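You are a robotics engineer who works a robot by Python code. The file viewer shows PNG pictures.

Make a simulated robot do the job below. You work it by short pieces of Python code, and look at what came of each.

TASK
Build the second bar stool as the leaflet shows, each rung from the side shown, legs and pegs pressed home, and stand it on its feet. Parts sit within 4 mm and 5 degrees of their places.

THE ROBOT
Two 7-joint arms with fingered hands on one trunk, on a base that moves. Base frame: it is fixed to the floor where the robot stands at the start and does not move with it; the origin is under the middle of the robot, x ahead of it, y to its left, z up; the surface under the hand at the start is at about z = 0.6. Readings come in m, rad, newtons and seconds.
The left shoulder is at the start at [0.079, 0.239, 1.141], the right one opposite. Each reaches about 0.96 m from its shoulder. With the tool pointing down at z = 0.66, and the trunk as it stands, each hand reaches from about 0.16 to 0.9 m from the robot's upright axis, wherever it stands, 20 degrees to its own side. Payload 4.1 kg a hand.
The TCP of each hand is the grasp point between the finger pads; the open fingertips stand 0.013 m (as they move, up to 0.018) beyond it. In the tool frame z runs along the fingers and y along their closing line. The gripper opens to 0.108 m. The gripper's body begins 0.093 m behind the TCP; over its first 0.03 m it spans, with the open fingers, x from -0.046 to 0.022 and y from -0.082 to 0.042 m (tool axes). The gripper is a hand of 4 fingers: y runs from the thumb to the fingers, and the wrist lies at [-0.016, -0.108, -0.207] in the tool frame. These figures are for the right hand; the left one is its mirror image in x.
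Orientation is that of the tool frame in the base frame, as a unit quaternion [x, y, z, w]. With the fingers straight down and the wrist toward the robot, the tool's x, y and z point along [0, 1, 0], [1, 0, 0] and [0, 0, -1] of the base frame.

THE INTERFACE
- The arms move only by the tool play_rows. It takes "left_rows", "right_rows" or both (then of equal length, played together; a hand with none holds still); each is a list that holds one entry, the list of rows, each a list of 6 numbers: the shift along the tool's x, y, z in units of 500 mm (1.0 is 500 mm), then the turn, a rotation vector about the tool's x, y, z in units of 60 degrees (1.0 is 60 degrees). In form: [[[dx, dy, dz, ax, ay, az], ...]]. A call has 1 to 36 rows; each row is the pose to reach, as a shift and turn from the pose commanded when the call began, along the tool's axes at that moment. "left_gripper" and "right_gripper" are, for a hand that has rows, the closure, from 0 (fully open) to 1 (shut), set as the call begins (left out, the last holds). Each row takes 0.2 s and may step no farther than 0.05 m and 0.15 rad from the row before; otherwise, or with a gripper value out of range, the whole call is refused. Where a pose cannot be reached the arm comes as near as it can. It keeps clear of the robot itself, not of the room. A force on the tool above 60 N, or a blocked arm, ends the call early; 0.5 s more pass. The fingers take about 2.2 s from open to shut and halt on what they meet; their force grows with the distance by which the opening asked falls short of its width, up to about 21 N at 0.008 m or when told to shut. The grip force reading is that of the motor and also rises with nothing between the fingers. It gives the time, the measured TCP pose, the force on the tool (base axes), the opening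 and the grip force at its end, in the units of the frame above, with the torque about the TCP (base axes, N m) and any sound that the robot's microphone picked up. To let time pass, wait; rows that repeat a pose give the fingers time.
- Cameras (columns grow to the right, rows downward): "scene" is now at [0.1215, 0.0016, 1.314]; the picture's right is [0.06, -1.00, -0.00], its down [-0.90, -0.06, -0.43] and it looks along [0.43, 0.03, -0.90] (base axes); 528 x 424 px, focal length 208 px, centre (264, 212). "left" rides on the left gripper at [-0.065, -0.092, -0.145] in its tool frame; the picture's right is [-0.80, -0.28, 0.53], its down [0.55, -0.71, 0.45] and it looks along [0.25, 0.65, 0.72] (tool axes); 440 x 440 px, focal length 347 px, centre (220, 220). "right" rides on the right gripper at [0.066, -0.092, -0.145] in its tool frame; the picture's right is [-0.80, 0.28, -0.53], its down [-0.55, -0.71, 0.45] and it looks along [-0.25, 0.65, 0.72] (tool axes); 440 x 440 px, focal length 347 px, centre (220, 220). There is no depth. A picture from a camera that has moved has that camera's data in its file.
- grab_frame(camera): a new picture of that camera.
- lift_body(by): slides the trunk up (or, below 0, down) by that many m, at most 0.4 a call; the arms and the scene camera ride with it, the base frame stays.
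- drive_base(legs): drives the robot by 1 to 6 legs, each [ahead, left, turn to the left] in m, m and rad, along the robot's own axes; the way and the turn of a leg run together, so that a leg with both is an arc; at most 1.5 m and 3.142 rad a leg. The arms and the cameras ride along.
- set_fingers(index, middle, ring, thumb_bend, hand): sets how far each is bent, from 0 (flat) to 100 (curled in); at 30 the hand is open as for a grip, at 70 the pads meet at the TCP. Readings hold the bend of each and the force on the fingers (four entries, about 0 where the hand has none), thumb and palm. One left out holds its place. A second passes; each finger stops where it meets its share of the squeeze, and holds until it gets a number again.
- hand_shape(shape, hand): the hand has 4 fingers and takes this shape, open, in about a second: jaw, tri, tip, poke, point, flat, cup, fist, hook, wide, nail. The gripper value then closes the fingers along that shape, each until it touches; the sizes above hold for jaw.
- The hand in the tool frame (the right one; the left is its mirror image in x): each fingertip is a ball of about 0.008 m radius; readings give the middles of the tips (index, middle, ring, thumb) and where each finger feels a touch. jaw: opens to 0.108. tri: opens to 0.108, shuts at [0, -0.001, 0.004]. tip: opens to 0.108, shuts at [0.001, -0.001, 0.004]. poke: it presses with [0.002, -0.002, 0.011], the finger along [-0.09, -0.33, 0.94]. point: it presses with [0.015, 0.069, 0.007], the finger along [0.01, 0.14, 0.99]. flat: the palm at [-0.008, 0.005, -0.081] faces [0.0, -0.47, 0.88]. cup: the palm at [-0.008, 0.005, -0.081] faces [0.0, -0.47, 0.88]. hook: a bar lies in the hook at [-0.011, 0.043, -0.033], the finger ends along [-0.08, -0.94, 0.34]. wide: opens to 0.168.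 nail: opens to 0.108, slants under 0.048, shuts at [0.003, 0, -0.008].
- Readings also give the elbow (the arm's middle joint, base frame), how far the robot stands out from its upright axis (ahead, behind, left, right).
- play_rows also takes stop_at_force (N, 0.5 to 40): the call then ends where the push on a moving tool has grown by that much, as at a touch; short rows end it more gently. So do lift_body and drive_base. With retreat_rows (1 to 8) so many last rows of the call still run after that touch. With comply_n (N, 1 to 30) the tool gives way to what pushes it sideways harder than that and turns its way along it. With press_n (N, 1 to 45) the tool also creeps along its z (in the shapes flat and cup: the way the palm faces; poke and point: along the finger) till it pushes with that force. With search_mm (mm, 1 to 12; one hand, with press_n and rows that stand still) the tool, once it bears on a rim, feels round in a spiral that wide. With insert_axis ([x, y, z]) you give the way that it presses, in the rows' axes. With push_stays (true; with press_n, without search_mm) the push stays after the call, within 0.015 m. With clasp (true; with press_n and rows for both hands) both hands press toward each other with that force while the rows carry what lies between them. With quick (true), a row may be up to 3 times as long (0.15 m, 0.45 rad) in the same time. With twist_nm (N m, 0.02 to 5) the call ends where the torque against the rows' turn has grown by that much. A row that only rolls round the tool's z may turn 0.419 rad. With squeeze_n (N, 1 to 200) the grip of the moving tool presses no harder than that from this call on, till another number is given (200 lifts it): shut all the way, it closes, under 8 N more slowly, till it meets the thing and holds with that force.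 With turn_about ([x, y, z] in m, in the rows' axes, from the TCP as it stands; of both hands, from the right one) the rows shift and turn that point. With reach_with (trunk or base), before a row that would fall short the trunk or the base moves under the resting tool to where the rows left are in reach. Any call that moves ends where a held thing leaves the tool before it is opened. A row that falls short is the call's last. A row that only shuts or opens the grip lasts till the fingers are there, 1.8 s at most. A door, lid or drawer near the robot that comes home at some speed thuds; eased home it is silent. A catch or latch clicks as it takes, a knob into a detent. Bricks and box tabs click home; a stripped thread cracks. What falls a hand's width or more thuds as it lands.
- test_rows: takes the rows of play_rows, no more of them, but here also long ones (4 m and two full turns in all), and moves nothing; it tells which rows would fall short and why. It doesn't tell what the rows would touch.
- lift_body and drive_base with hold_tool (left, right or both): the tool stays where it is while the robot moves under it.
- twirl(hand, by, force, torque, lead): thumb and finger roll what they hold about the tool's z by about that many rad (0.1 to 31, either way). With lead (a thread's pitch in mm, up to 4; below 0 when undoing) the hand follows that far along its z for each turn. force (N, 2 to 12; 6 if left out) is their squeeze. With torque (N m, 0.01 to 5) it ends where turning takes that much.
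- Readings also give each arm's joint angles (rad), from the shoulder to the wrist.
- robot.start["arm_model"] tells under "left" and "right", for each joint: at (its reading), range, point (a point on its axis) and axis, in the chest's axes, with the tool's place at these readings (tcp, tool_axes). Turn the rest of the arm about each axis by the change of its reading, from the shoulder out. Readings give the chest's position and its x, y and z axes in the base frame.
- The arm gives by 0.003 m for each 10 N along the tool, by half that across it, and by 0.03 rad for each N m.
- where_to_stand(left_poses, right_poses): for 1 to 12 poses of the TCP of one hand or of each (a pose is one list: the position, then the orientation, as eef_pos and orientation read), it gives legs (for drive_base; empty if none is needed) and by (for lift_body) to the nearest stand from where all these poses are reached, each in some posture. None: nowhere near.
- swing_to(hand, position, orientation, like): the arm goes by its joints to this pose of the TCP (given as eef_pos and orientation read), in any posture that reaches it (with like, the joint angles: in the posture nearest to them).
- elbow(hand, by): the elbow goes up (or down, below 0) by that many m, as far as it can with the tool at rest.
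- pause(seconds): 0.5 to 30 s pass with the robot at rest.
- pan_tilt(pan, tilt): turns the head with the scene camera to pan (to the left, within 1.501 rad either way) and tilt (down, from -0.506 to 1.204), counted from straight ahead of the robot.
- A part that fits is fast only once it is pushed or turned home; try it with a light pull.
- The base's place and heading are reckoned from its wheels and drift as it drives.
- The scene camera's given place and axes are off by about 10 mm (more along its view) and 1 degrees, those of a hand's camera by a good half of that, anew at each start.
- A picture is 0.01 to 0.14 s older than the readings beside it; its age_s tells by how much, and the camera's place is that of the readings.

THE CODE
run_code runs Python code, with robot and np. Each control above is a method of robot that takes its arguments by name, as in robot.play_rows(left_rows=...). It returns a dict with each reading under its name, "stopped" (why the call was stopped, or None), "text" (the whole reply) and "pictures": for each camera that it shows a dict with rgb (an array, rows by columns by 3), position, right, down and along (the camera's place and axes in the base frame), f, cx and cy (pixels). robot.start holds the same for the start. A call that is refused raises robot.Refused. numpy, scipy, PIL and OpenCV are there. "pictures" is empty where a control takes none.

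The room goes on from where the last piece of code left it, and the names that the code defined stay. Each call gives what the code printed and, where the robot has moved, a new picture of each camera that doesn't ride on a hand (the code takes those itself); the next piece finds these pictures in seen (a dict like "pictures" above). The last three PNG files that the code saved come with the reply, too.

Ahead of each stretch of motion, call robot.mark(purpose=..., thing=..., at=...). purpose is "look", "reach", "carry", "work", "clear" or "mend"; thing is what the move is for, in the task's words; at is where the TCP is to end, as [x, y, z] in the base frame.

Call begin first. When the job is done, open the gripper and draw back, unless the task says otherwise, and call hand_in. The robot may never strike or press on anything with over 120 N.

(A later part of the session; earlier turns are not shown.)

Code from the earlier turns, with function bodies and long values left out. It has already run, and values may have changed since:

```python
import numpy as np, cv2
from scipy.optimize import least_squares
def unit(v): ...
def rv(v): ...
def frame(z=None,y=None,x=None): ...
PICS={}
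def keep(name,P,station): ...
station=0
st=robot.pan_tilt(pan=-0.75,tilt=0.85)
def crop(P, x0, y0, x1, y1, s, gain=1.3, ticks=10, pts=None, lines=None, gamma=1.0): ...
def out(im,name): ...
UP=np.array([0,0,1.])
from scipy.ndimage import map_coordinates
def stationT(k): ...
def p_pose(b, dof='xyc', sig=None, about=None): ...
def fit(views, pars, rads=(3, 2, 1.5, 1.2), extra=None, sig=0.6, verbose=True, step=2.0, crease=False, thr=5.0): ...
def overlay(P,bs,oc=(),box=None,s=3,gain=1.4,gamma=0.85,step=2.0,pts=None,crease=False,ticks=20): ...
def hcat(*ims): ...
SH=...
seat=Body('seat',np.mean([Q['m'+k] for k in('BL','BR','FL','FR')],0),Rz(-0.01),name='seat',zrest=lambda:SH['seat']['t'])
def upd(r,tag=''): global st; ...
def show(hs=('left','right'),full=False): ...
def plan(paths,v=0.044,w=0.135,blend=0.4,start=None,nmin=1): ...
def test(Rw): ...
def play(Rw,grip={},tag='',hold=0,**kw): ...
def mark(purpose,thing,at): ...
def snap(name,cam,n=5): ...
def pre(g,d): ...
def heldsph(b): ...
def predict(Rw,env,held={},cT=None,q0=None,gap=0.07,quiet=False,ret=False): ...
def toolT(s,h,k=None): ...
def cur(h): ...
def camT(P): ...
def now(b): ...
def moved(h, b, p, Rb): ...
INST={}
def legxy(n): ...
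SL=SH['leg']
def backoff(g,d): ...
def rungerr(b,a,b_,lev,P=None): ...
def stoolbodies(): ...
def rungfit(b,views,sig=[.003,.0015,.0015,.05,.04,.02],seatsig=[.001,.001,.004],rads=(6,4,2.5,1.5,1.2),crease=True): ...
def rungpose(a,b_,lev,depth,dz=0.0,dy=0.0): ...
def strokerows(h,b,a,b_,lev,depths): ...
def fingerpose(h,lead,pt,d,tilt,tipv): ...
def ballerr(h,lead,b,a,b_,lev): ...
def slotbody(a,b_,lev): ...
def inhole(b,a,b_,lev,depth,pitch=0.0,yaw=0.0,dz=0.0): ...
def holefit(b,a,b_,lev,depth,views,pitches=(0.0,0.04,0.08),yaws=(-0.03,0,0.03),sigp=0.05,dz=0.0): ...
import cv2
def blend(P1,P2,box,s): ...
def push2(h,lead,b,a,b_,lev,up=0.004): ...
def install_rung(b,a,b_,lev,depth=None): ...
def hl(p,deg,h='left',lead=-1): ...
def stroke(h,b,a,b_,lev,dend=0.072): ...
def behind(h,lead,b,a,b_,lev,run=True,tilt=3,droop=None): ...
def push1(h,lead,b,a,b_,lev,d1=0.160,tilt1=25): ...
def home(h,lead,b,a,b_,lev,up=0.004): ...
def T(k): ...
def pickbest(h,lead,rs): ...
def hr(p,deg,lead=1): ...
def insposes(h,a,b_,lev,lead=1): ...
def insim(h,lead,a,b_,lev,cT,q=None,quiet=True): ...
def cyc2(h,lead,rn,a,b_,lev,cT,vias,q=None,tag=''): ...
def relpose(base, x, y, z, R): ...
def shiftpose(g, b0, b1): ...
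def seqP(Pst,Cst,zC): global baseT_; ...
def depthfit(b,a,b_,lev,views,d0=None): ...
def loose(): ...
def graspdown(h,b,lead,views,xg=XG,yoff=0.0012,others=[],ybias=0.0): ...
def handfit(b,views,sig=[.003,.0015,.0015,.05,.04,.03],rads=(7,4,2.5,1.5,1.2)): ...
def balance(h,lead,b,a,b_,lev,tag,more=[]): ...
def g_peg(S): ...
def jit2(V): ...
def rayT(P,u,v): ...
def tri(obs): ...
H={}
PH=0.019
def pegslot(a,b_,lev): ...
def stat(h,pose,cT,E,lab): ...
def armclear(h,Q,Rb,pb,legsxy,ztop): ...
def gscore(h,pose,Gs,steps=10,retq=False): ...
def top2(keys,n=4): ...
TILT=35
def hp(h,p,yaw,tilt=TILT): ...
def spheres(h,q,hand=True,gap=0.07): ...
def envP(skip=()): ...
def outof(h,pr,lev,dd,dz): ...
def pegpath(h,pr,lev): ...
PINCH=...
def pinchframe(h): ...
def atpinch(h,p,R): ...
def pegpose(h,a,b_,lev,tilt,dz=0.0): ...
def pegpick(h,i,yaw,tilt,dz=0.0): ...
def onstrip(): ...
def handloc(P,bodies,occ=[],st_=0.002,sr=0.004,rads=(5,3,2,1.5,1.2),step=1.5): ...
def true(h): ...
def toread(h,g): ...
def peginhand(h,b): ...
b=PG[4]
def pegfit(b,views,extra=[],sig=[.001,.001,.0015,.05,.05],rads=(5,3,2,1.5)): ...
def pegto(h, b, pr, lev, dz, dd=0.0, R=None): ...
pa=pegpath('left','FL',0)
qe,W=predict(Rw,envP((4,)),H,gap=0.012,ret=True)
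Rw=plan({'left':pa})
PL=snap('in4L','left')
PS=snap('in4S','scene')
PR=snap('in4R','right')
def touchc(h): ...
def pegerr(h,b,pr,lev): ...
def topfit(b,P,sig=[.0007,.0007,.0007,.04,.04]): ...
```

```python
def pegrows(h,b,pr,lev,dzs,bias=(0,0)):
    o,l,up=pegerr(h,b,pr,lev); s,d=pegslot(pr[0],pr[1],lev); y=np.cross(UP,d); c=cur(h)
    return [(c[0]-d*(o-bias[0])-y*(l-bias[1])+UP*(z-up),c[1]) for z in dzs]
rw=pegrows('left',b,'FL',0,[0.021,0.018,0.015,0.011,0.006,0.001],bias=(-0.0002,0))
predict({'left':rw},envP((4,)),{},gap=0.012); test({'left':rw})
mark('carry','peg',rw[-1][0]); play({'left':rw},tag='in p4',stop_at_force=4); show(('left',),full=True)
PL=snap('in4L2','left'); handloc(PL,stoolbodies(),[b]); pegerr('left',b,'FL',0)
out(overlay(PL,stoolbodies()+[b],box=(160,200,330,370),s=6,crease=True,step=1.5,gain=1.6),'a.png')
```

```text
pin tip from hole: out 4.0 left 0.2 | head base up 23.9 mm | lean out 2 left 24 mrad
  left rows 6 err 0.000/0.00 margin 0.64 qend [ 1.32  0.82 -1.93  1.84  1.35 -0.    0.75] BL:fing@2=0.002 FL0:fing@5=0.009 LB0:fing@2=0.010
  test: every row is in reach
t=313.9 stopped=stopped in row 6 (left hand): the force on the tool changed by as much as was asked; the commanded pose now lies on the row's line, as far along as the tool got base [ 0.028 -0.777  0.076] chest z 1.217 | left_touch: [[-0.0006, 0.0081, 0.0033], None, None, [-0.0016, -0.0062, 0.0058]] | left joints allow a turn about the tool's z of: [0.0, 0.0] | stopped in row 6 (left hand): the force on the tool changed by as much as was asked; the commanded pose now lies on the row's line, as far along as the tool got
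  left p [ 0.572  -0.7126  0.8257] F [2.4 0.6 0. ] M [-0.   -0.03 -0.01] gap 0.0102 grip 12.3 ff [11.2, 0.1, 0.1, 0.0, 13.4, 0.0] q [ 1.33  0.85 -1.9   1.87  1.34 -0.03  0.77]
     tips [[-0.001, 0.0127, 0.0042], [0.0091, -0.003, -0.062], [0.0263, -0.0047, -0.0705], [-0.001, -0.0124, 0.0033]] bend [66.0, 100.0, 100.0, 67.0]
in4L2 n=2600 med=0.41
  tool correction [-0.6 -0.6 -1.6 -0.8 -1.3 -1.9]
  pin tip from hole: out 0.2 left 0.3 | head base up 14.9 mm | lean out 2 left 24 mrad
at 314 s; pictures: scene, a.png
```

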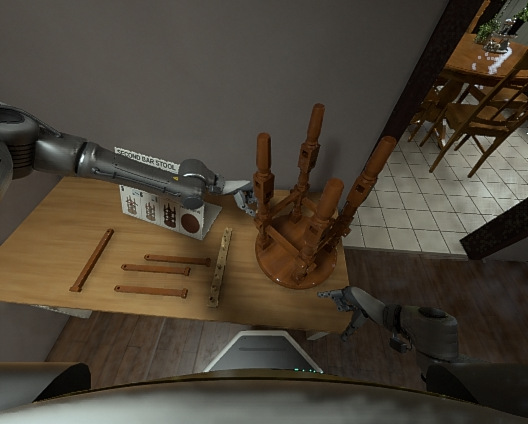

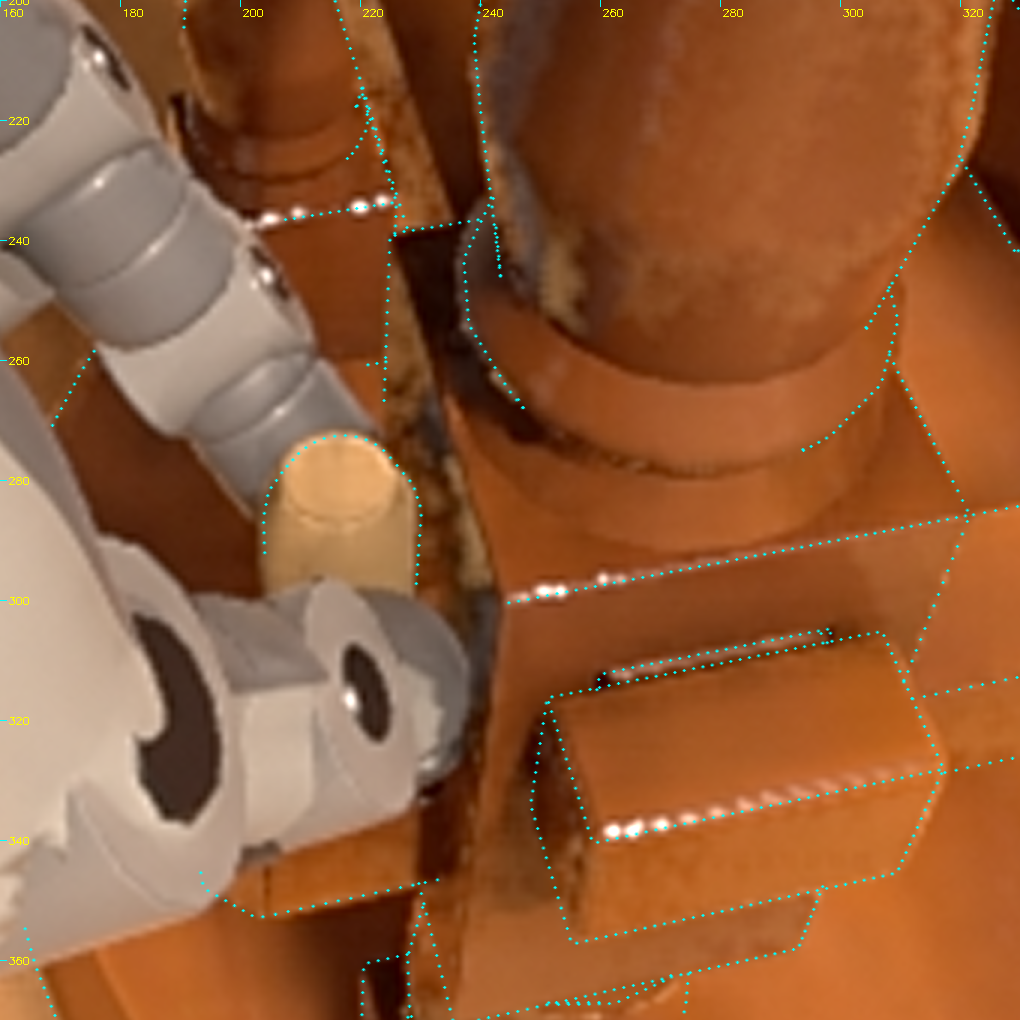

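```python
def wrench(h,n=12):
    F=[];M=[];FF=[];TT=[]
    for i in range(n):
        r=robot.grab_frame(camera=h); F.append(r[h+'_force']); M.append(r[h+'_torque'])
        k=[k for k in r if k.startswith(h) and 'finger' in k and 'force' in k]
        if k: FF.append(r[k[0]])
        T=r.get(h+'_touch'); 
        if T is not None: TT.append([t if t is not None else [np.nan]*3 for t in T])
    Q=stationT(station)[1]; F=np.array(F); M=np.array(M)
    print(' F',(Q@F.mean(0)).round(2),'sd',F.std(0).round(2),'M',(Q@M.mean(0)).round(3),'sd',M.std(0).round(3),'ff',np.mean(FF,0).round(1) if FF else None)
    if TT: print(' touch',np.round(np.mean(TT,0),4).tolist())
    return Q@F.mean(0),Q@M.mean(0)
print([k for k in st if k.startswith('left')])
try: wrench('left')
except Exception as e: print(repr(e))
```

```text
['left_eef_pos', 'left_orientation', 'left_ft_force', 'left_moment', 'left_finger_gap', 'left_gripper_force', 'left_shape', 'left_bend', 'left_finger forces', 'left_fingertips', 'left_touch', 'left_joint angles', 'left_elbow', "left joints allow a turn about the tool's z of"]
KeyError('left_force')
at 314 s; pictures: none, as the robot has not moved
```

```python
def wrench(h,n=12):
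    F=[];M=[];FF=[];TT=[]
    for i in range(n):
        r=robot.grab_frame(camera=h); F.append(r[h+'_ft_force']); M.append(r[h+'_moment']); FF.append(r[h+'_finger forces'])
        T=r.get(h+'_touch'); 
        if T is not None: TT.append([t if t is not None else [np.nan]*3 for t in T])
    Q=stationT(station)[1]; F=np.array(F); M=np.array(M)
    print(' F',(Q@F.mean(0)).round(2),'sd',F.std(0).round(2),'M',(Q@M.mean(0)).round(3),'sd',M.std(0).round(3),'ff',np.mean(FF,0).round(1) if FF else None)
    if TT: print(' touch',np.round(np.mean(TT,0),4).tolist())
    return Q@F.mean(0),Q@M.mean(0)
wrench('left',16)
```

```text
Traceback (most recent call last):
  File "code192", line 11, in <module>
    wrench('left',16)
    ~~~~~~^^^^^^^^^^^
  File "code192", line 4, in wrench
    r=robot.grab_frame(camera=h); F.append(r[h+'_ft_force']); M.append(r[h+'_moment']); FF.append(r[h+'_finger forces'])
                                           ~^^^^^^^^^^^^^^^
KeyError: 'left_ft_force'
at 314 s; pictures: none, as the robot has not moved
```

```python
r=robot.grab_frame(camera='left'); print(list(r.keys()))
r=robot.test_rows(left_rows=[[[0,0,0,0,0,0]]]); print(list(r.keys()))
upd(robot.pause(seconds=0.6),'rest'); show(('left',),full=True); print(st['left_ft_force'],st['left_moment'],st.get('left_mean force'))
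```

```text
['stopped', 'text', 'taken', 'pictures']
['stopped', 'text', 'every row is in reach', 'left fingertips at the last pose, as now bent (base frame)', 'pictures']
t=314.5 stopped=None base [ 0.028 -0.777  0.076] chest z 1.218 | left_mean force: [1.27, 1.92, 0.9] | left_touch: [[-0.0008, 0.0073, 0.0042], None, None, [-0.0014, -0.0066, 0.0058]] | right_mean force: [-0.06, -0.14, -0.02]
  left p [ 0.572  -0.7126  0.8257] F [1.7 1.6 0.6] M [-0.01 -0.04 -0.01] gap 0.0102 grip 11.6 ff [11.2, 0.1, 0.0, 0.0, 13.4, 0.0] q [ 1.33  0.85 -1.9   1.87  1.34 -0.03  0.77]
     tips [[-0.001, 0.0127, 0.0042], [0.0091, -0.003, -0.062], [0.0263, -0.0047, -0.0705], [-0.001, -0.0124, 0.0033]] bend [66.0, 100.0, 100.0, 67.0]
[0.9, 2.2, 0.6] [0.01, -0.04, -0.01] [1.27, 1.92, 0.9]
at 314 s; pictures: scene
```

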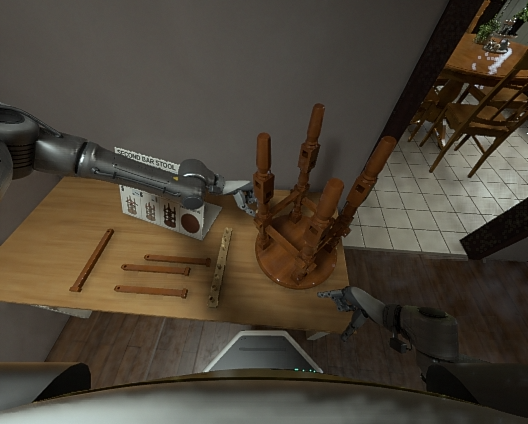

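```python
def projT(P,X):
    C=camT(P); D=np.atleast_2d(X)-np.array(C['position']); z=D@np.array(C['along'])
    return np.c_[C['cx']+C['f']*(D@np.array(C['right']))/z,C['cy']+C['f']*(D@np.array(C['down']))/z],z
def ballring(P,c,r,n=40):
    C=camT(P); v=unit(c-np.array(C['position'])); a=unit(np.cross(v,UP)); b_=np.cross(v,a); t=np.linspace(0,2*np.pi,n)
    return projT(P,c+r*(np.outer(np.cos(t),a)+np.outer(np.sin(t),b_)))[0]
PL=snap('in4L3','left',9); tp,tR=true('left'); s,d=pegslot('F','L',0); y=np.cross(UP,d); face=legxy('L')+d*SL['b']/2
for i in (0,3):
    c=tp+tR@np.array(st['left_fingertips'][i]); print(i,'from face %.1f left %.1f up %.1f'%((c-face)@d*1000,(c-s)@y*1000,(c-s)[2]*1000),projT(PL,c))
print('hole from face',(s-face)@d)
th=tp+tR@np.array(st['left_fingertips'][3]); ix=tp+tR@np.array(st['left_fingertips'][0]); thm=th-2*((th-face)@d)*d
out(hcat(crop(PL,185,255,265,345,11,gain=1.6,pts=[(ballring(PL,th,0.008),(0,255,255)),(ballring(PL,ix,0.008),(0,255,0)),(ballring(PL,thm,0.008),(255,0,255))]),crop(PL,185,255,265,345,11,gain=2.2)),'a.png')
```

```text
0 from face 9.7 left -10.9 up 29.8 (array([[210.6455, 277.7849]]), array([0.1972]))
3 from face 8.7 left 14.2 up 29.7 (array([[222.266 , 316.7698]]), array([0.1804]))
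hole from face 0.008564228713530743
at 314 s; pictures: a.png
```

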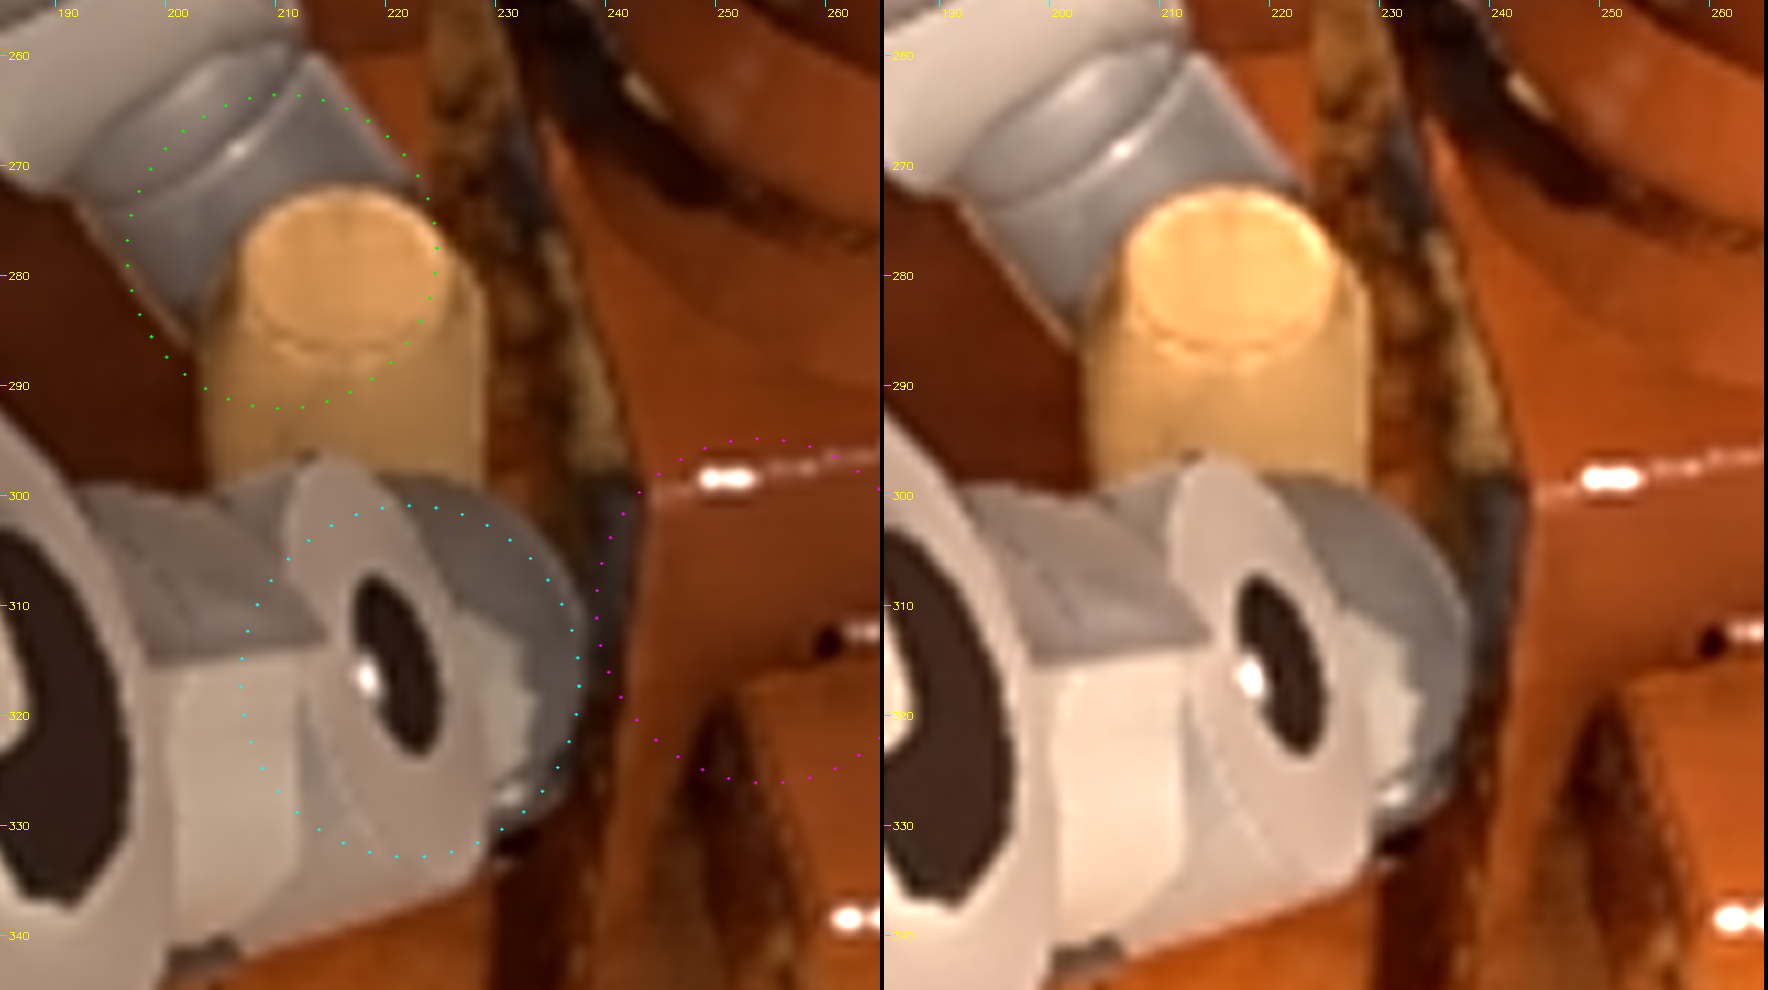

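```python
c=cur('left'); rw=[(c[0]+d*0.0005-UP*z,c[1]) for z in (0.0015,0.003,0.005,0.008,0.011,0.014)]
mark('work','peg pressed into the rung',rw[-1][0]); play({'left':rw},tag='in p4',stop_at_force=5); show(('left',),full=True)
PL=snap('in4L4','left'); handloc(PL,stoolbodies(),[b]); pegerr('left',b,'FL',0)
out(overlay(PL,stoolbodies()+[b],box=(160,200,330,370),s=6,crease=True,step=1.5,gain=1.6),'a.png')
```

```text
t=315.8 stopped=stopped in row 4 (left hand): the force on the tool changed by as much as was asked; the commanded pose now lies on the row's line, as far along as the tool got base [ 0.028 -0.777  0.076] chest z 1.217 | left_touch: [[-0.001, 0.0077, 0.004], None, None, [-0.0002, -0.0062, 0.005]] | left joints allow a turn about the tool's z of: [0.0, 0.0] | stopped in row 4 (left hand): the force on the tool changed by as much as was asked; the commanded pose now lies on the row's line, as far along as the tool got
  left p [ 0.5722 -0.7119  0.8264] F [ 1.2  2.2 -0.6] M [ 0.03 -0.04  0.02] gap 0.0101 grip 11.9 ff [10.8, 0.1, 0.0, 0.0, 13.2, 0.0] q [ 1.33  0.85 -1.9   1.87  1.34 -0.03  0.77]
     tips [[-0.001, 0.0127, 0.0042], [0.0091, -0.003, -0.062], [0.0263, -0.0047, -0.0705], [-0.001, -0.0124, 0.0033]] bend [66.0, 100.0, 100.0, 67.0]
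in4L4 n=2592 med=0.41
  tool correction [-0.4 -0.7 -0.1  0.2 -0.6 -4. ]
  pin tip from hole: out 0.2 left 0.7 | head base up 14.2 mm | lean out 2 left 23 mrad
at 316 s; pictures: scene, a.png
```

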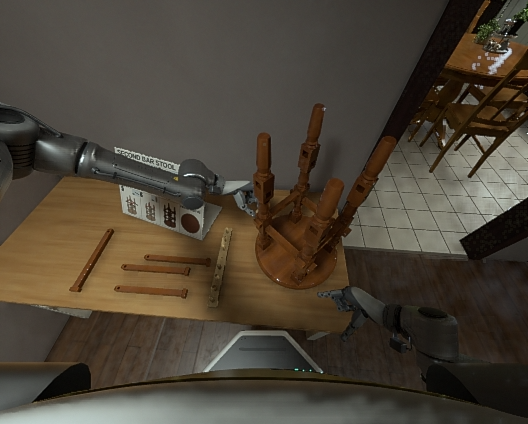

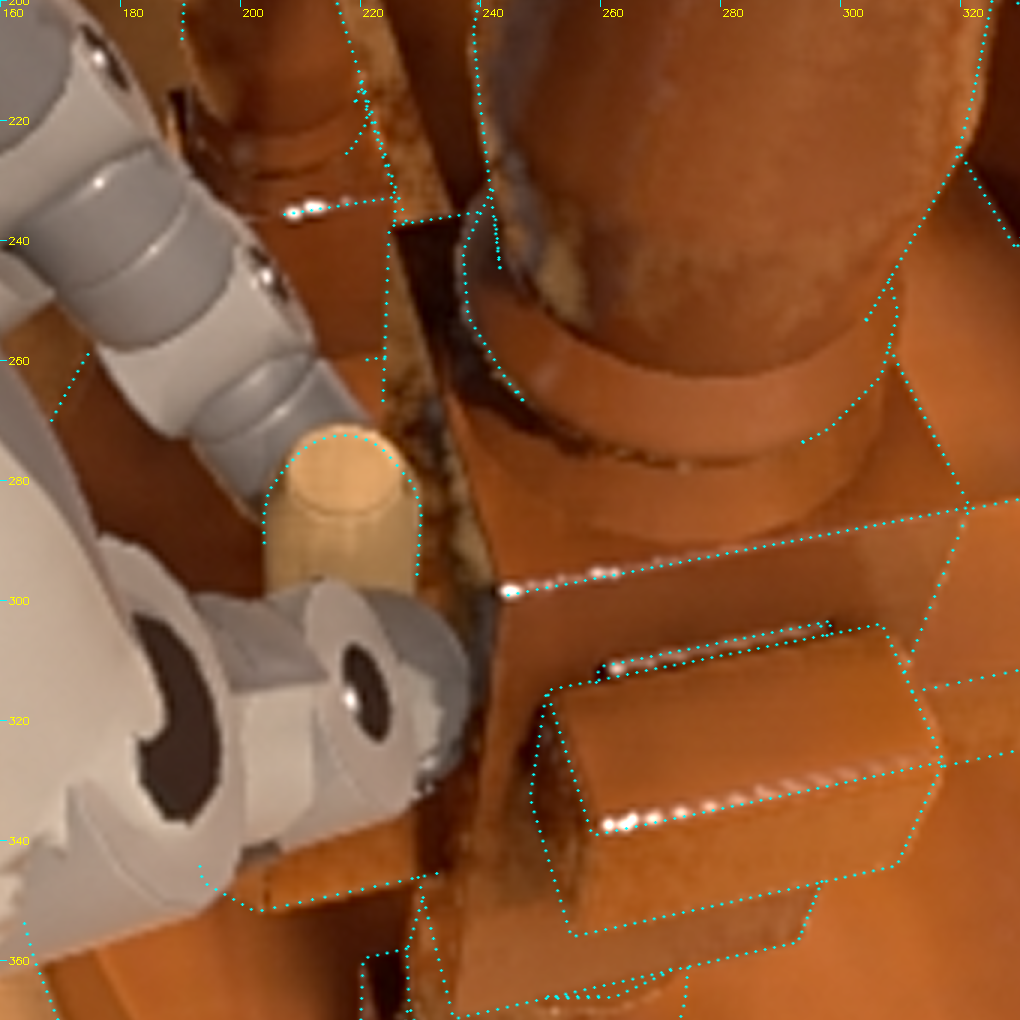

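```python
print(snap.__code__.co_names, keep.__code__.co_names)
cands=[k for k,v in globals().items() if isinstance(v,dict) and 'pk4L4' in v]; print(cands)
PIC=globals()[cands[0]]
ims=[crop(PIC[n],195,262,240,307,10,gain=1.5,ticks=5) for n in ('pk4L2','pk4L3','pk4L4','in4L')]
ims2=[crop(PIC[n],195,262,240,307,10,gain=1.5,ticks=5) for n in ('in4L2','in4L3','in4L4','in4L4')]
out(np.vstack([hcat(*ims),hcat(*ims2)]),'a.png')
```

```text
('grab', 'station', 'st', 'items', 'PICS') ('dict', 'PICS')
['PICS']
at 316 s; pictures: a.png
```

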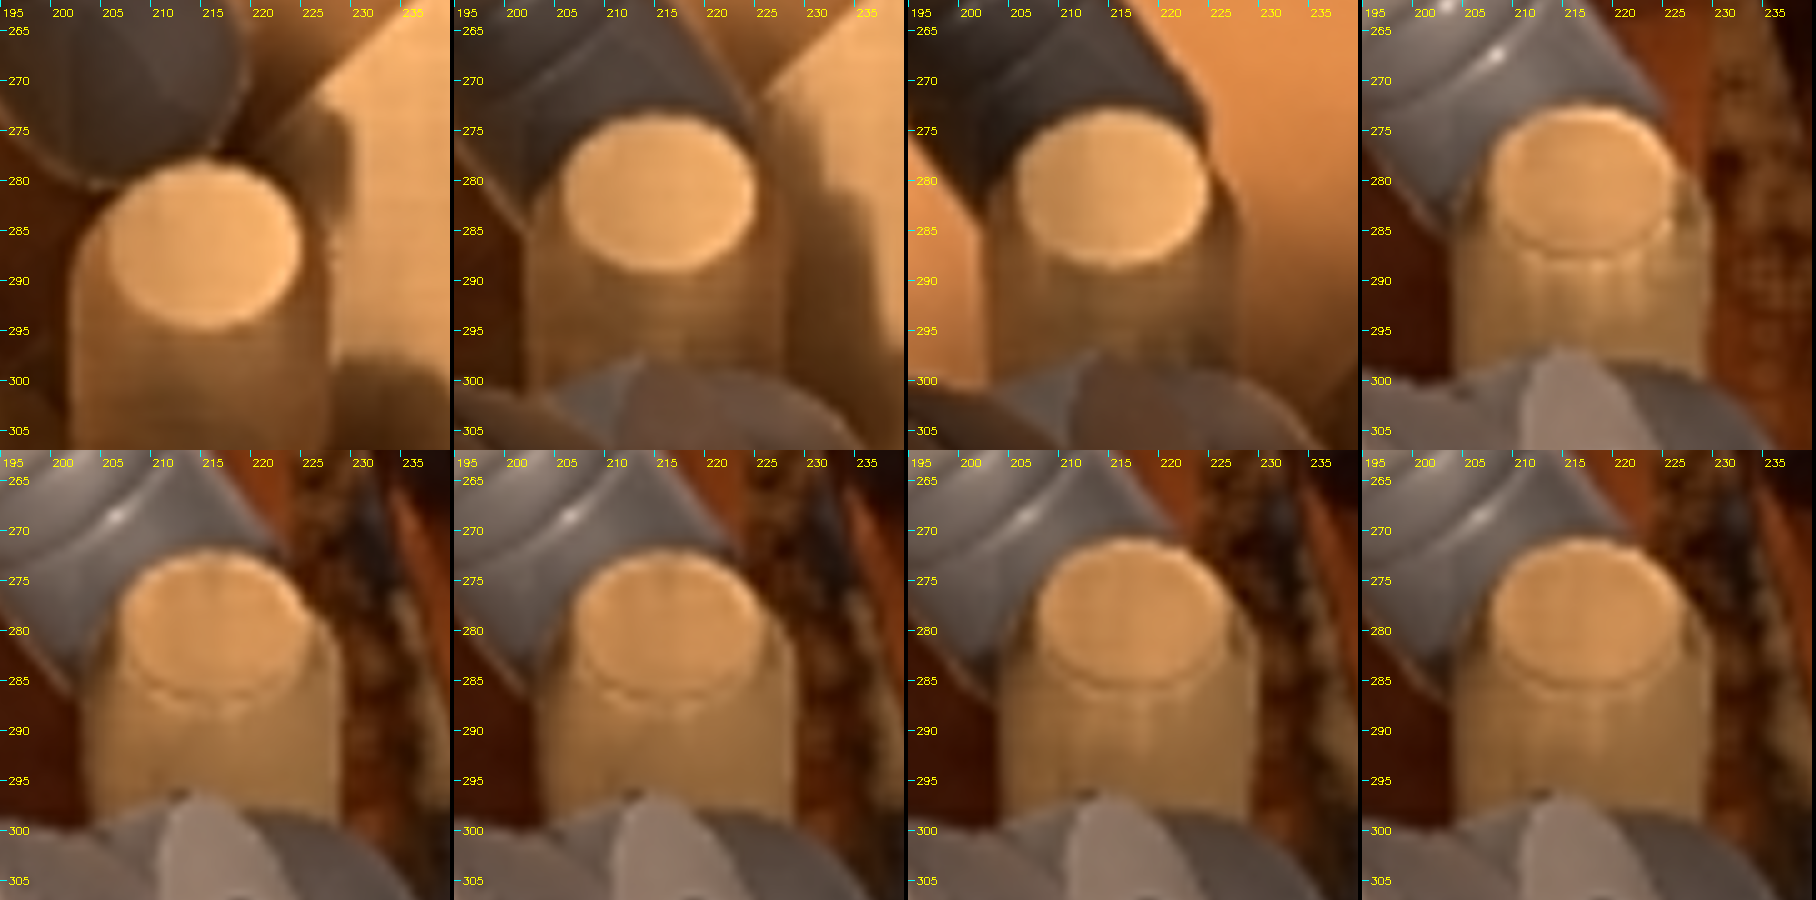

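```python
h='left'
# re-estimate the peg in the hand: axis through the touch centre, leaning 50 mrad toward the index; top on the ray seen
PLc=PICS['in4L4']; tp,tR=true(h); p,R=now(b)
ax=unit(UP-y*0.05-d*0.008)
tc=tp+tR@np.array([-0.0020,0.0009,0.0038])
o,dr=rayT(PLc,217.3,278.3)
A=np.c_[ax,-dr]; sol=np.linalg.lstsq(A,o-tc,rcond=None)[0]; top=o+dr*sol[1]; print('top above touch',sol[0],'miss',(tc+ax*sol[0]-top).round(4))
Rn=frame(z=ax,x=d); pn=top-ax*SH['peg']['h']; b.t=tR.T@(pn-tp); b.R=tR.T@Rn; pegerr(h,b,'FL',0)
def pegup(h,b,pr,lev,dz,out_=0.0,left_=0.0,fr=1.0):
    # reading-terms pose that stands the held peg upright (share fr of the turn) with its pin over the hole
    p,R=now(b); s,d=pegslot(pr[0],pr[1],lev); y=np.cross(UP,d); w=np.cross(R[:,2],UP); D=rv(w*fr); Rb=D@R
    tip=s+d*out_+y*left_+UP*(dz-0.012); return moved(h,b,tip+Rb[:,2]*0.012,Rb)
c=cur(h); up0=pegerr(h,b,'FL',0)[2]
rw=[pre(c,0.002)]+[pegup(h,b,'FL',0,z,0.0003) for z in (up0+0.002,up0+0.001,up0-0.002,up0-0.005,up0-0.009,up0-0.013)]
print([(g[0]-c[0]).round(4) for g in rw]); predict({h:rw},envP((4,)),{},gap=0.012); test({h:rw})
```

```text
top above touch 0.014147713058753125 miss [-0.0001 -0.0001  0.    ]
  pin tip from hole: out 0.5 left 3.2 | head base up 15.3 mm | lean out -8 left -50 mrad
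  pin tip from hole: out 0.5 left 3.2 | head base up 15.3 mm | lean out -8 left -50 mrad
[array([0.   , 0.   , 0.002]), array([ 0.0013, -0.0012,  0.002 ]), array([ 0.0013, -0.0012,  0.001 ]), array([ 0.0013, -0.0012, -0.002 ]), array([ 0.0013, -0.0012, -0.005 ]), array([ 0.0013, -0.0012, -0.009 ]), array([ 0.0013, -0.0012, -0.013 ])]
  left rows 7 err 0.000/0.00 margin 0.64 qend [ 1.28  0.83 -1.89  1.83  1.32  0.02  0.73] BL:fing@3=0.002 FL0:fing@6=0.008 LB0:fing@3=0.010
  test: every row is in reach
at 316 s; pictures: scene
```

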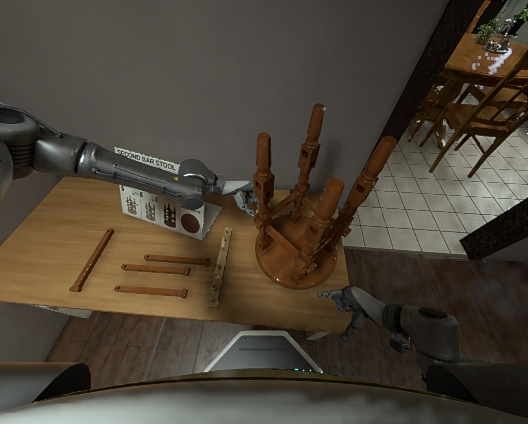

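```python
rw=rw[:2]+[rw[1]]+rw[2:]
mark('work','peg pressed into the rung',rw[-1][0]); play({'left':rw},tag='in p4',stop_at_force=5); show(('left',),full=True)
PL=snap('in4L5','left'); handloc(PL,stoolbodies(),[b]); pegerr('left',b,'FL',0)
out(overlay(PL,stoolbodies()+[b],box=(160,200,330,370),s=6,crease=True,step=1.5,gain=1.6),'a.png')
```

```text
t=317.7 stopped=stopped in row 7 (left hand): the force on the tool changed by as much as was asked; the commanded pose now lies on the row's line, as far along as the tool got base [ 0.028 -0.777  0.076] chest z 1.217 | left_touch: [[-0.0013, 0.0081, 0.0046], None, None, [-0.0011, -0.0067, 0.0039]] | left joints allow a turn about the tool's z of: [0.0, 0.0] | stopped in row 7 (left hand): the force on the tool changed by as much as was asked; the commanded pose now lies on the row's line, as far along as the tool got
  left p [ 0.5729 -0.7131  0.8252] F [ 0.9  0.2 -0.3] M [ 0.03 -0.01 -0.01] gap 0.0095 grip 11.7 ff [11.0, 0.0, 0.1, 0.0, 12.5, 0.1] q [ 1.27  0.86 -1.85  1.87  1.3  -0.02  0.74]
     tips [[-0.001, 0.0127, 0.0042], [0.0091, -0.003, -0.062], [0.0263, -0.0047, -0.0705], [-0.001, -0.0124, 0.0033]] bend [66.0, 100.0, 100.0, 67.0]
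in4L5 n=2605 med=0.38
  tool correction [-0.   0.2 -0.4 -1.1  0.1 -2.1]
  pin tip from hole: out 0.4 left -0.4 | head base up 14.2 mm | lean out -4 left -0 mrad
at 318 s; pictures: scene, a.png
```

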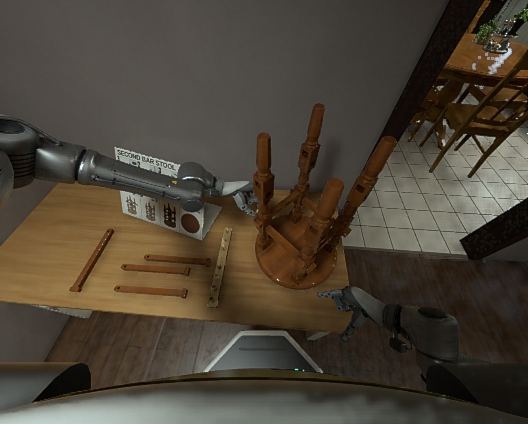

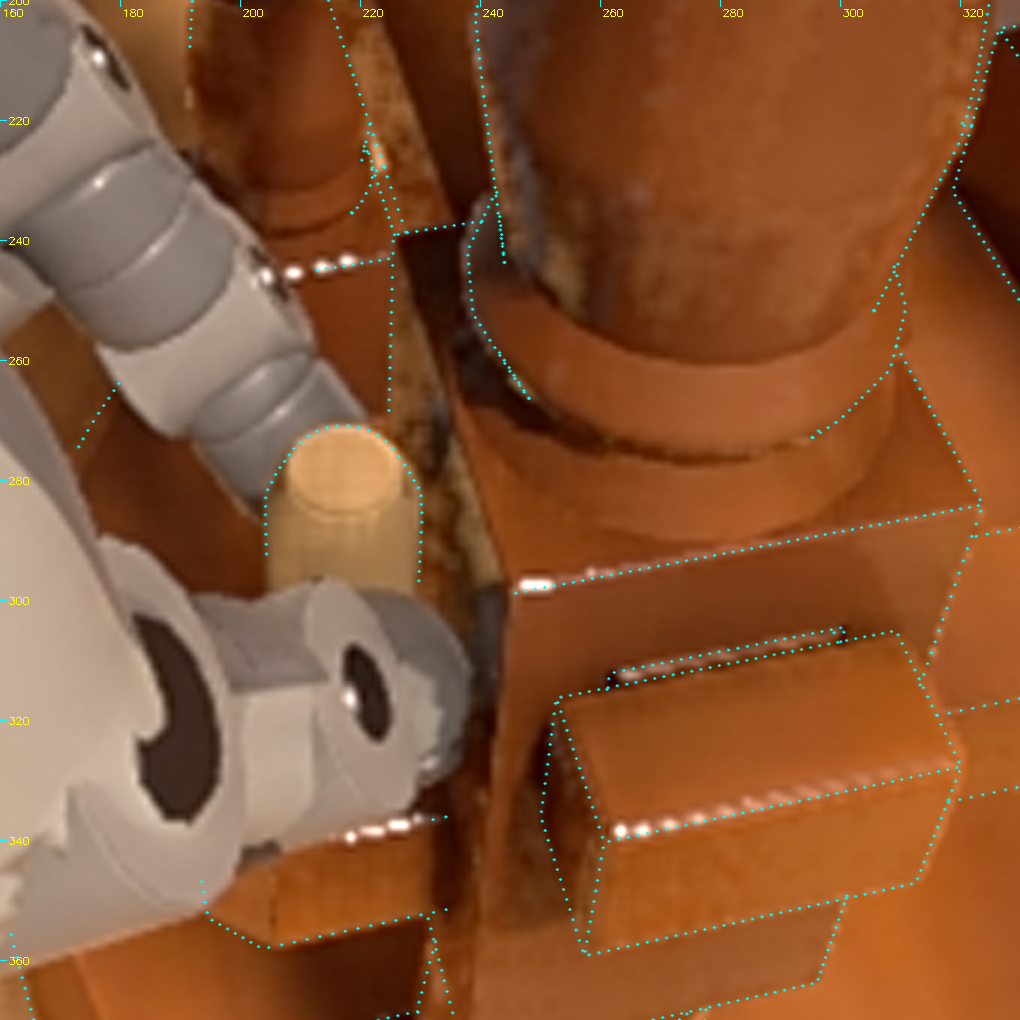

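```python
c=cur(h); axd=c[1].T@(-UP); print(axd)
mark('work','peg pressed into the rung',c[0]-UP*0.014)
play({h:[c]*3},grip={h:1.0},tag='search p4',press_n=11,search_mm=3,insert_axis=[float(x) for x in axd],squeeze_n=20); show((h,),full=True)
print(st['text'][:700]); print((cur(h)[0]-c[0]).round(4))
PL=snap('in4L6','left'); handloc(PL,stoolbodies(),[b]); pegerr('left',b,'FL',0)
out(overlay(PL,stoolbodies()+[b],box=(160,200,330,370),s=6,crease=True,step=1.5,gain=1.6),'a.png')
```

```text
[ 0.5787 -0.0803  0.8116]
t=323.1 stopped=stopped in row 3 (left hand): it sank and bears again, or is held from two sides; the commanded pose is now the measured one base [ 0.028 -0.777  0.076] chest z 1.217 | left_mean force: [-0.55, 1.21, 5.2] | left_touch: [[-0.0009, 0.0084, 0.0037], None, None, [-0.0008, -0.0053, 0.0026]] | right_mean force: [0.12, 0.04, 0.01] | left joints allow a turn about the tool's z of: [5.585, -3.491] | the left tool went since the first touch: [-0.0002, 0.0005, -0.0058] | heard: snap | stopped in row 3 (left hand): it sank and bears again, or is held from two sides; the commanded pose is now the measured one
  left p [ 0.5724 -0.7117  0.8119] F [-0.2 -0.2  2.4] M [-0.   -0.01  0.02] gap 0.0095 grip 20.2 ff [20.0, 0.0, 0.1, 0.1, 20.7, 0.0] q [ 1.38  0.79 -2.05  1.81  1.31  0.18  0.82]
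     tips [[-0.0006, 0.0113, 0.0036], [0.0091, -0.003, -0.062], [0.0263, -0.0047, -0.0705], [-0.001, -0.0124, 0.0033]] bend [67.0, 100.0, 100.0, 67.0]
time: 323.1
left_eef_pos: [0.8183, -0.4005, 0.8119]
left_orientation: [0.753, 0.571, -0.234, 0.227]
left_ft_force: [-0.1, -0.3, 2.4]
left_mean force: [-0.55, 1.21, 5.2]
left_moment: [0.0, -0.01, 0.02]
left_finger_gap: 0.0095
left_gripper_force: 20.2
left_shape: tip
left_bend: [67.0, 100.0, 100.0, 67.0]
left_finger forces: [20.0, 0.0, 0.1, 0.1, 20.7, 0.0]
left_fingertips: [[-0.0006, 0.0113, 0.0036], [0.0091, -0.003, -0.062], [0.0263, -0.0047, -0.0705], [-0.001, -0.0124, 0.0033]]
left_touch: [[-0.0009, 0.0084, 0.0037], -, -, [-0.0008, -0.0053, 0.0026]]
left_joint angles: [1.377, 0.794, -2.054, 1.813, 1.314, 0.176, 0.822]
left_elbow: [0.5223, -0.1228, 1.2033]
right_eef_pos: [0.6666, -0.7361, 0.
[-0.0004  0.0014 -0.0133]
in4L6 n=2582 med=0.40
  tool correction [-0.1  0.9  0.2 -2.2  0.7 -3.8]
  pin tip from hole: out -0.4 left 0.2 | head base up 0.7 mm | lean out 37 left -3 mrad
at 323 s; pictures: scene, a.png
```

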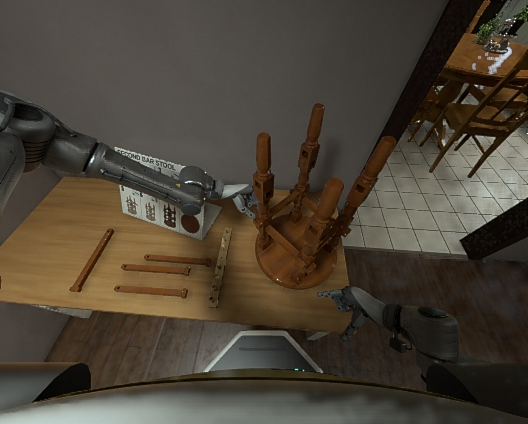

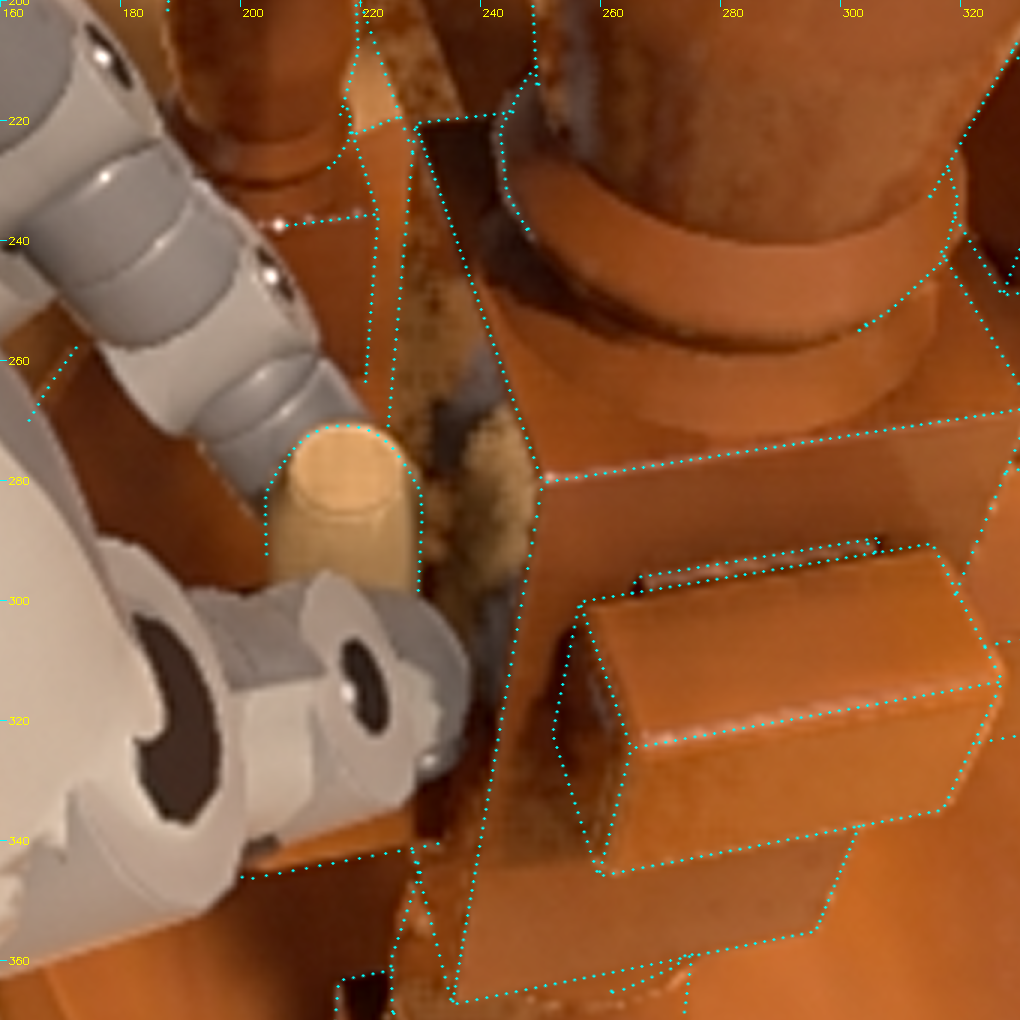

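```python
def pegpull(h,tag):
    c=cur(h); mark('work','light pull on the peg',c[0]+UP*0.003)
    play({h:[pre(c,z) for z in (0.0015,0.003,0.0045,0.006)]},tag='pull '+tag,stop_at_force=4); show((h,)); print('  rose %.1f mm'%((cur(h)[0]-c[0])[2]*1000))
    return 'force on the tool changed' in str(st['stopped'])
print('hand pitch now',pegerr(h,b,'FL',0))
ok=pegpull('left','p4'); print(ok)
```

```text
pin tip from hole: out -0.4 left 0.2 | head base up 0.7 mm | lean out 37 left -3 mrad
hand pitch now (np.float64(-0.000365767824044658), np.float64(0.00020154940293713776), np.float64(0.0007084428024173306))
t=324.5 stopped=stopped in row 4 (left hand): the force on the tool changed by as much as was asked; the commanded pose now lies on the row's line, as far along as the tool got base [ 0.028 -0.777  0.076] chest z 1.218 | left_touch: [[-0.0011, 0.0083, 0.0042], None, None, [-0.0011, -0.0051, 0.0032]] | left joints allow a turn about the tool's z of: [5.585, -3.491] | stopped in row 4 (left hand): the force on the tool changed by as much as was asked; the commanded pose now lies on the row's line, as far along as the tool got
  left p [ 0.5747 -0.7127  0.8137] F [-1.6 -0.1 -0.4] M [ 0.03  0.03 -0.03] gap 0.0095 grip 20.2 ff [19.1, 0.0, 0.0, 0.0, 19.3, 0.1] q [ 1.38  0.8  -2.05  1.82  1.31  0.17  0.82]
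  rose 1.8 mm
True
at 325 s; pictures: scene
```

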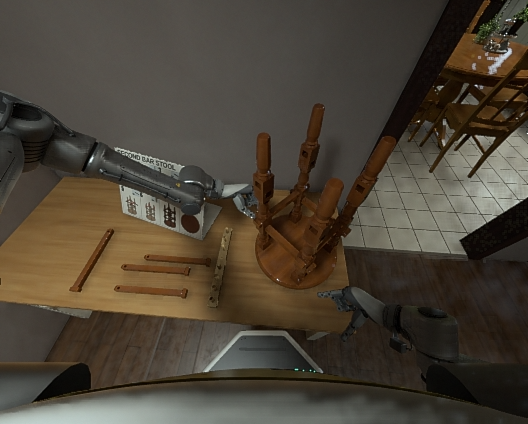

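```python
def pegest(h,b,P,leansig=0.04,verbose=True,usetouch=True,ret=False):
    # held peg from its top face in the hand's own camera and from the touch points
    tp,tR=toolT(P['state'],h,P['station']); C=camT(P); Cp=tR.T@(np.array(C['position'])-tp); M=np.array([C['right'],C['down'],C['along']])@tR
    im=P['rgbf'].astype(float); g_=cv2.GaussianBlur(im[...,0]*0.3+im[...,1]*0.5+im[...,2]*0.2,(0,0),0.5)
    T=P['state'].get(h+'_touch'); tc=None if (T is None or T[0] is None or T[3] is None or not usetouch) else (np.array(T[0])+np.array(T[3]))/2
    t0=b.t+b.R[:,2]*SH['peg']['h']; R0=b.R.copy(); th=np.linspace(0,2*np.pi,48,endpoint=False)
    def pr(X): D=(X-Cp)@M.T; return np.c_[C['cx']+C['f']*D[:,0]/D[:,2],C['cy']+C['f']*D[:,1]/D[:,2]]
    def model(x):
        R=R0@rv([x[3],x[4],0]); c=t0+R0@x[:3]; return c,R,pr(c+x[5]*(np.outer(np.cos(th),R[:,0])+np.outer(np.sin(th),R[:,1])))
    x=np.array([0,0,0,0,0,0.0048])
    # coarse: best shift of the ring in the picture
    uv=model(x)[2]; n=uv-uv.mean(0); n/=np.linalg.norm(n,axis=1)[:,None]; samp=lambda q:map_coordinates(g_,[q[...,1]-0.5,q[...,0]-0.5],order=1)
    best=max(((np.minimum(samp(uv+[du,dv]-n*1.0)-samp(uv+[du,dv]+n*1.0),25).mean(),du,dv) for du in np.arange(-6,6.1,0.5) for dv in np.arange(-9,9.1,0.5)))
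    off=np.array(best[1:])
    for it,rad in enumerate((1.5,1.2,1.0)):
        uv=model(x)[2]+(off if it==0 else 0); tg=np.roll(uv,-1,0)-np.roll(uv,1,0); n=np.c_[tg[:,1],-tg[:,0]]; n/=np.linalg.norm(n,axis=1)[:,None]; n*=np.sign(((uv-uv.mean(0))*n).sum(1))[:,None]
        s_=np.arange(-rad,rad+.01,0.1); q=uv[:,None]+n[:,None]*s_[None,:,None]; G_=samp(q-n[:,None]*0.5)-samp(q+n[:,None]*0.5); k=G_.argmax(1); gk=G_.max(1); ok=(gk>2.5)&(k>0)&(k<len(s_)-1)
        E=q[np.arange(len(k)),k]
        def res(x):
            c,R,u=model(x); r=((u-E)*n).sum(1)[ok]/0.35
            r=np.sign(r)*np.sqrt(2*(np.sqrt(1+r*r)-1)); pri=[x[3]/leansig,x[4]/leansig,(x[5]-0.0048)/0.0002]
            pin=c-R[:,2]*0.013; pin0=t0-R0[:,2]*0.013; dd=R0.T@(pin-pin0); pri+=[dd[0]/0.0015,dd[1]/0.0015,dd[2]/0.0015]
            if tc is not None: e=np.cross(R[:,2],tc-c); e=np.cross(e,R[:,2]); pri+=[e[0]/0.0012,e[1]/0.0006,e[2]/0.0012]
            return np.r_[r,pri]
        x=least_squares(res,x,x_scale=[.001,.001,.001,.03,.03,.0002]).x
    c,R,u=model(x); pf=pinchframe(h); ax=pf.T@R[:,2]; t=c-R[:,2]*SH['peg']['h']
    if verbose: print('  %s n=%d top px %s r %.2f | pinch pt %s tip %s | lean to index %.0f, pivot %.0f mrad'%(P['name'],ok.sum(),u.mean(0).round(1),x[5]*1000,((t+R[:,2]*(PH-0.002))*1000).round(1),((t-R[:,2]*0.012)*1000).round(1),ax[1]*1000,(np.arctan2(abs(ax[0]),-ax[2])-np.radians(TILT))*1000))
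    if ret: return u
    b.t,b.R=t,R; return u
svb=(b.t.copy(),b.R.copy())
Rh=pinchframe('left'); b0R=frame(z=Rh@np.array([-0.5736,0,-0.8192]),x=Rh[:,1]); b0t=np.array([-0.0006,-0.0003,0.0032])-b0R[:,2]*PH
for n in ('pk4L2','pk4L3','pk4L4','in4L','in4L2','in4L4','in4L5','in4L6'):
    b.t,b.R=b0t.copy(),b0R.copy(); pegest('left',b,PICS[n],leansig=0.06,ret=True)
b.t,b.R=svb; print(((b.t-b.R[:,2]*0.012)*1000).round(1))
```

```text
pk4L2 n=46 top px [215.4 286.5] r 5.00 | pinch pt [ 0.7 -0.6  4.5] tip [17.5 -0.7 28.1] | lean to index -26, pivot 11 mrad
  pk4L3 n=48 top px [215.5 281.3] r 5.06 | pinch pt [-0.3  0.9  4.1] tip [16.9 -1.6 27.3] | lean to index 56, pivot 23 mrad
  pk4L4 n=48 top px [215.4 280.8] r 5.02 | pinch pt [-0.6  1.3  4.1] tip [16.3 -0.7 27.6] | lean to index 37, pivot 7 mrad
  in4L n=46 top px [217.  279.7] r 4.81 | pinch pt [-1.4  0.8  4.6] tip [15.4 -3.1 27.9] | lean to index 106, pivot 5 mrad
  in4L2 n=46 top px [216.5 279.1] r 4.97 | pinch pt [-0.7  1.   4.3] tip [17.2 -4.  26.6] | lean to index 144, pivot 54 mrad
  in4L4 n=45 top px [217.6 277.9] r 4.98 | pinch pt [-1.7  1.   4. ] tip [16.  -3.9 26.4] | lean to index 141, pivot 47 mrad
  in4L5 n=45 top px [217.5 277.9] r 4.97 | pinch pt [-1.8  1.   3.8] tip [15.8 -3.8 26.3] | lean to index 135, pivot 44 mrad
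  in4L6 n=45 top px [218.  277.7] r 4.89 | pinch pt [-2.1  1.5  4.2] tip [15.3 -2.3 27.1] | lean to index 101, pivot 31 mrad
[14.4 -1.3 26.4]
at 325 s; pictures: none, as the robot has not moved
```

```python
def pinchframe(h):
    y=unit(np.array([-0.005 if h=='left' else 0.005,1,0.025])); x=unit(np.cross(y,[0,0,1.])); return np.c_[x,y,np.cross(x,y)]
PINCH['left']=(np.array([-0.0010,0.0008,0.0035]),PINCH['left'][1]); PINCH['right']=(np.array([0.0010,0.0008,0.0035]),PINCH['right'][1])
def install_peg(b,pr,lev):
    p,d=pegslot(pr[0],pr[1],lev); ps,Rs=seat.pose(); b.parent=seat; b.t=Rs.T@(p-ps); b.R=Rs.T@frame(z=UP,x=d); b.zrest=None; INST['P'+pr+str(lev)]=b
def pegaway(h,pr,lev):
    c=cur(h); s,d=pegslot(pr[0],pr[1],lev)
    return [c,c,(c[0]+d*0.004+UP*0.002,c[1])],[(c[0]+d*0.035+UP*0.025,c[1])]
install_peg(b,'FL',0); H.pop('left',None)
first,v1=pegaway('left','FL',0)
gp=pegpick('left',5,55,TILT,0.035)
pa=v1+[hp('left',(0.535,-0.605,0.78),10),gp]
Rw=plan({'left':pa},start={'left':first[-1]}); Rw={'left':first+Rw['left']}
qe,W=predict(Rw,envP((5,)),{},gap=0.026,ret=True); test(Rw); print(W['left']['Q'].round(2))
```

```text
left rows 18 err 0.000/0.00 margin 0.38 qend [-0.1   0.28 -0.7   1.74 -0.65 -1.05  2.05] BL:fing@0=0.003 FL0:fing@0=0.010 LB0:fing@0=0.011 PFL0:fing@0=0.006 r2:fing@17=0.059 strip:fing@17=0.045 p3:fing@17=0.052 p6:fing@17=0.030
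  test: every row is in reach
[[ 1.4   0.78 -2.08  1.8   1.3   0.2   0.85]
 [ 1.4   0.78 -2.08  1.8   1.3   0.2   0.85]
 [ 1.42  0.78 -2.11  1.79  1.29  0.23  0.88]
 [ 1.47  0.77 -2.19  1.77  1.23  0.29  0.98]
 [ 1.45  0.84 -2.13  1.81  1.28  0.23  0.93]
 [ 0.98  0.96 -1.52  1.9   1.08 -0.22  0.92]
 [ 0.75  0.96 -1.29  1.95  0.8  -0.37  1.12]
 [ 0.58  0.94 -1.15  1.99  0.59 -0.49  1.27]
 [ 0.44  0.9  -1.04  2.03  0.42 -0.6   1.39]
 [ 0.32  0.85 -0.97  2.05  0.26 -0.7   1.48]
 [ 0.22  0.79 -0.91  2.06  0.12 -0.78  1.57]
 [ 0.14  0.71 -0.86  2.04 -0.01 -0.85  1.64]
 [ 0.07  0.63 -0.82  2.01 -0.15 -0.91  1.71]
 [ 0.01  0.54 -0.79  1.96 -0.28 -0.95  1.78]
 [-0.04  0.45 -0.76  1.9  -0.41 -0.99  1.86]
 [-0.08  0.36 -0.73  1.82 -0.54 -1.02  1.95]
 [-0.1   0.3  -0.71  1.77 -0.61 -1.03  2.01]
 [-0.1   0.28 -0.7   1.74 -0.65 -1.05  2.05]]
at 325 s; pictures: scene
```

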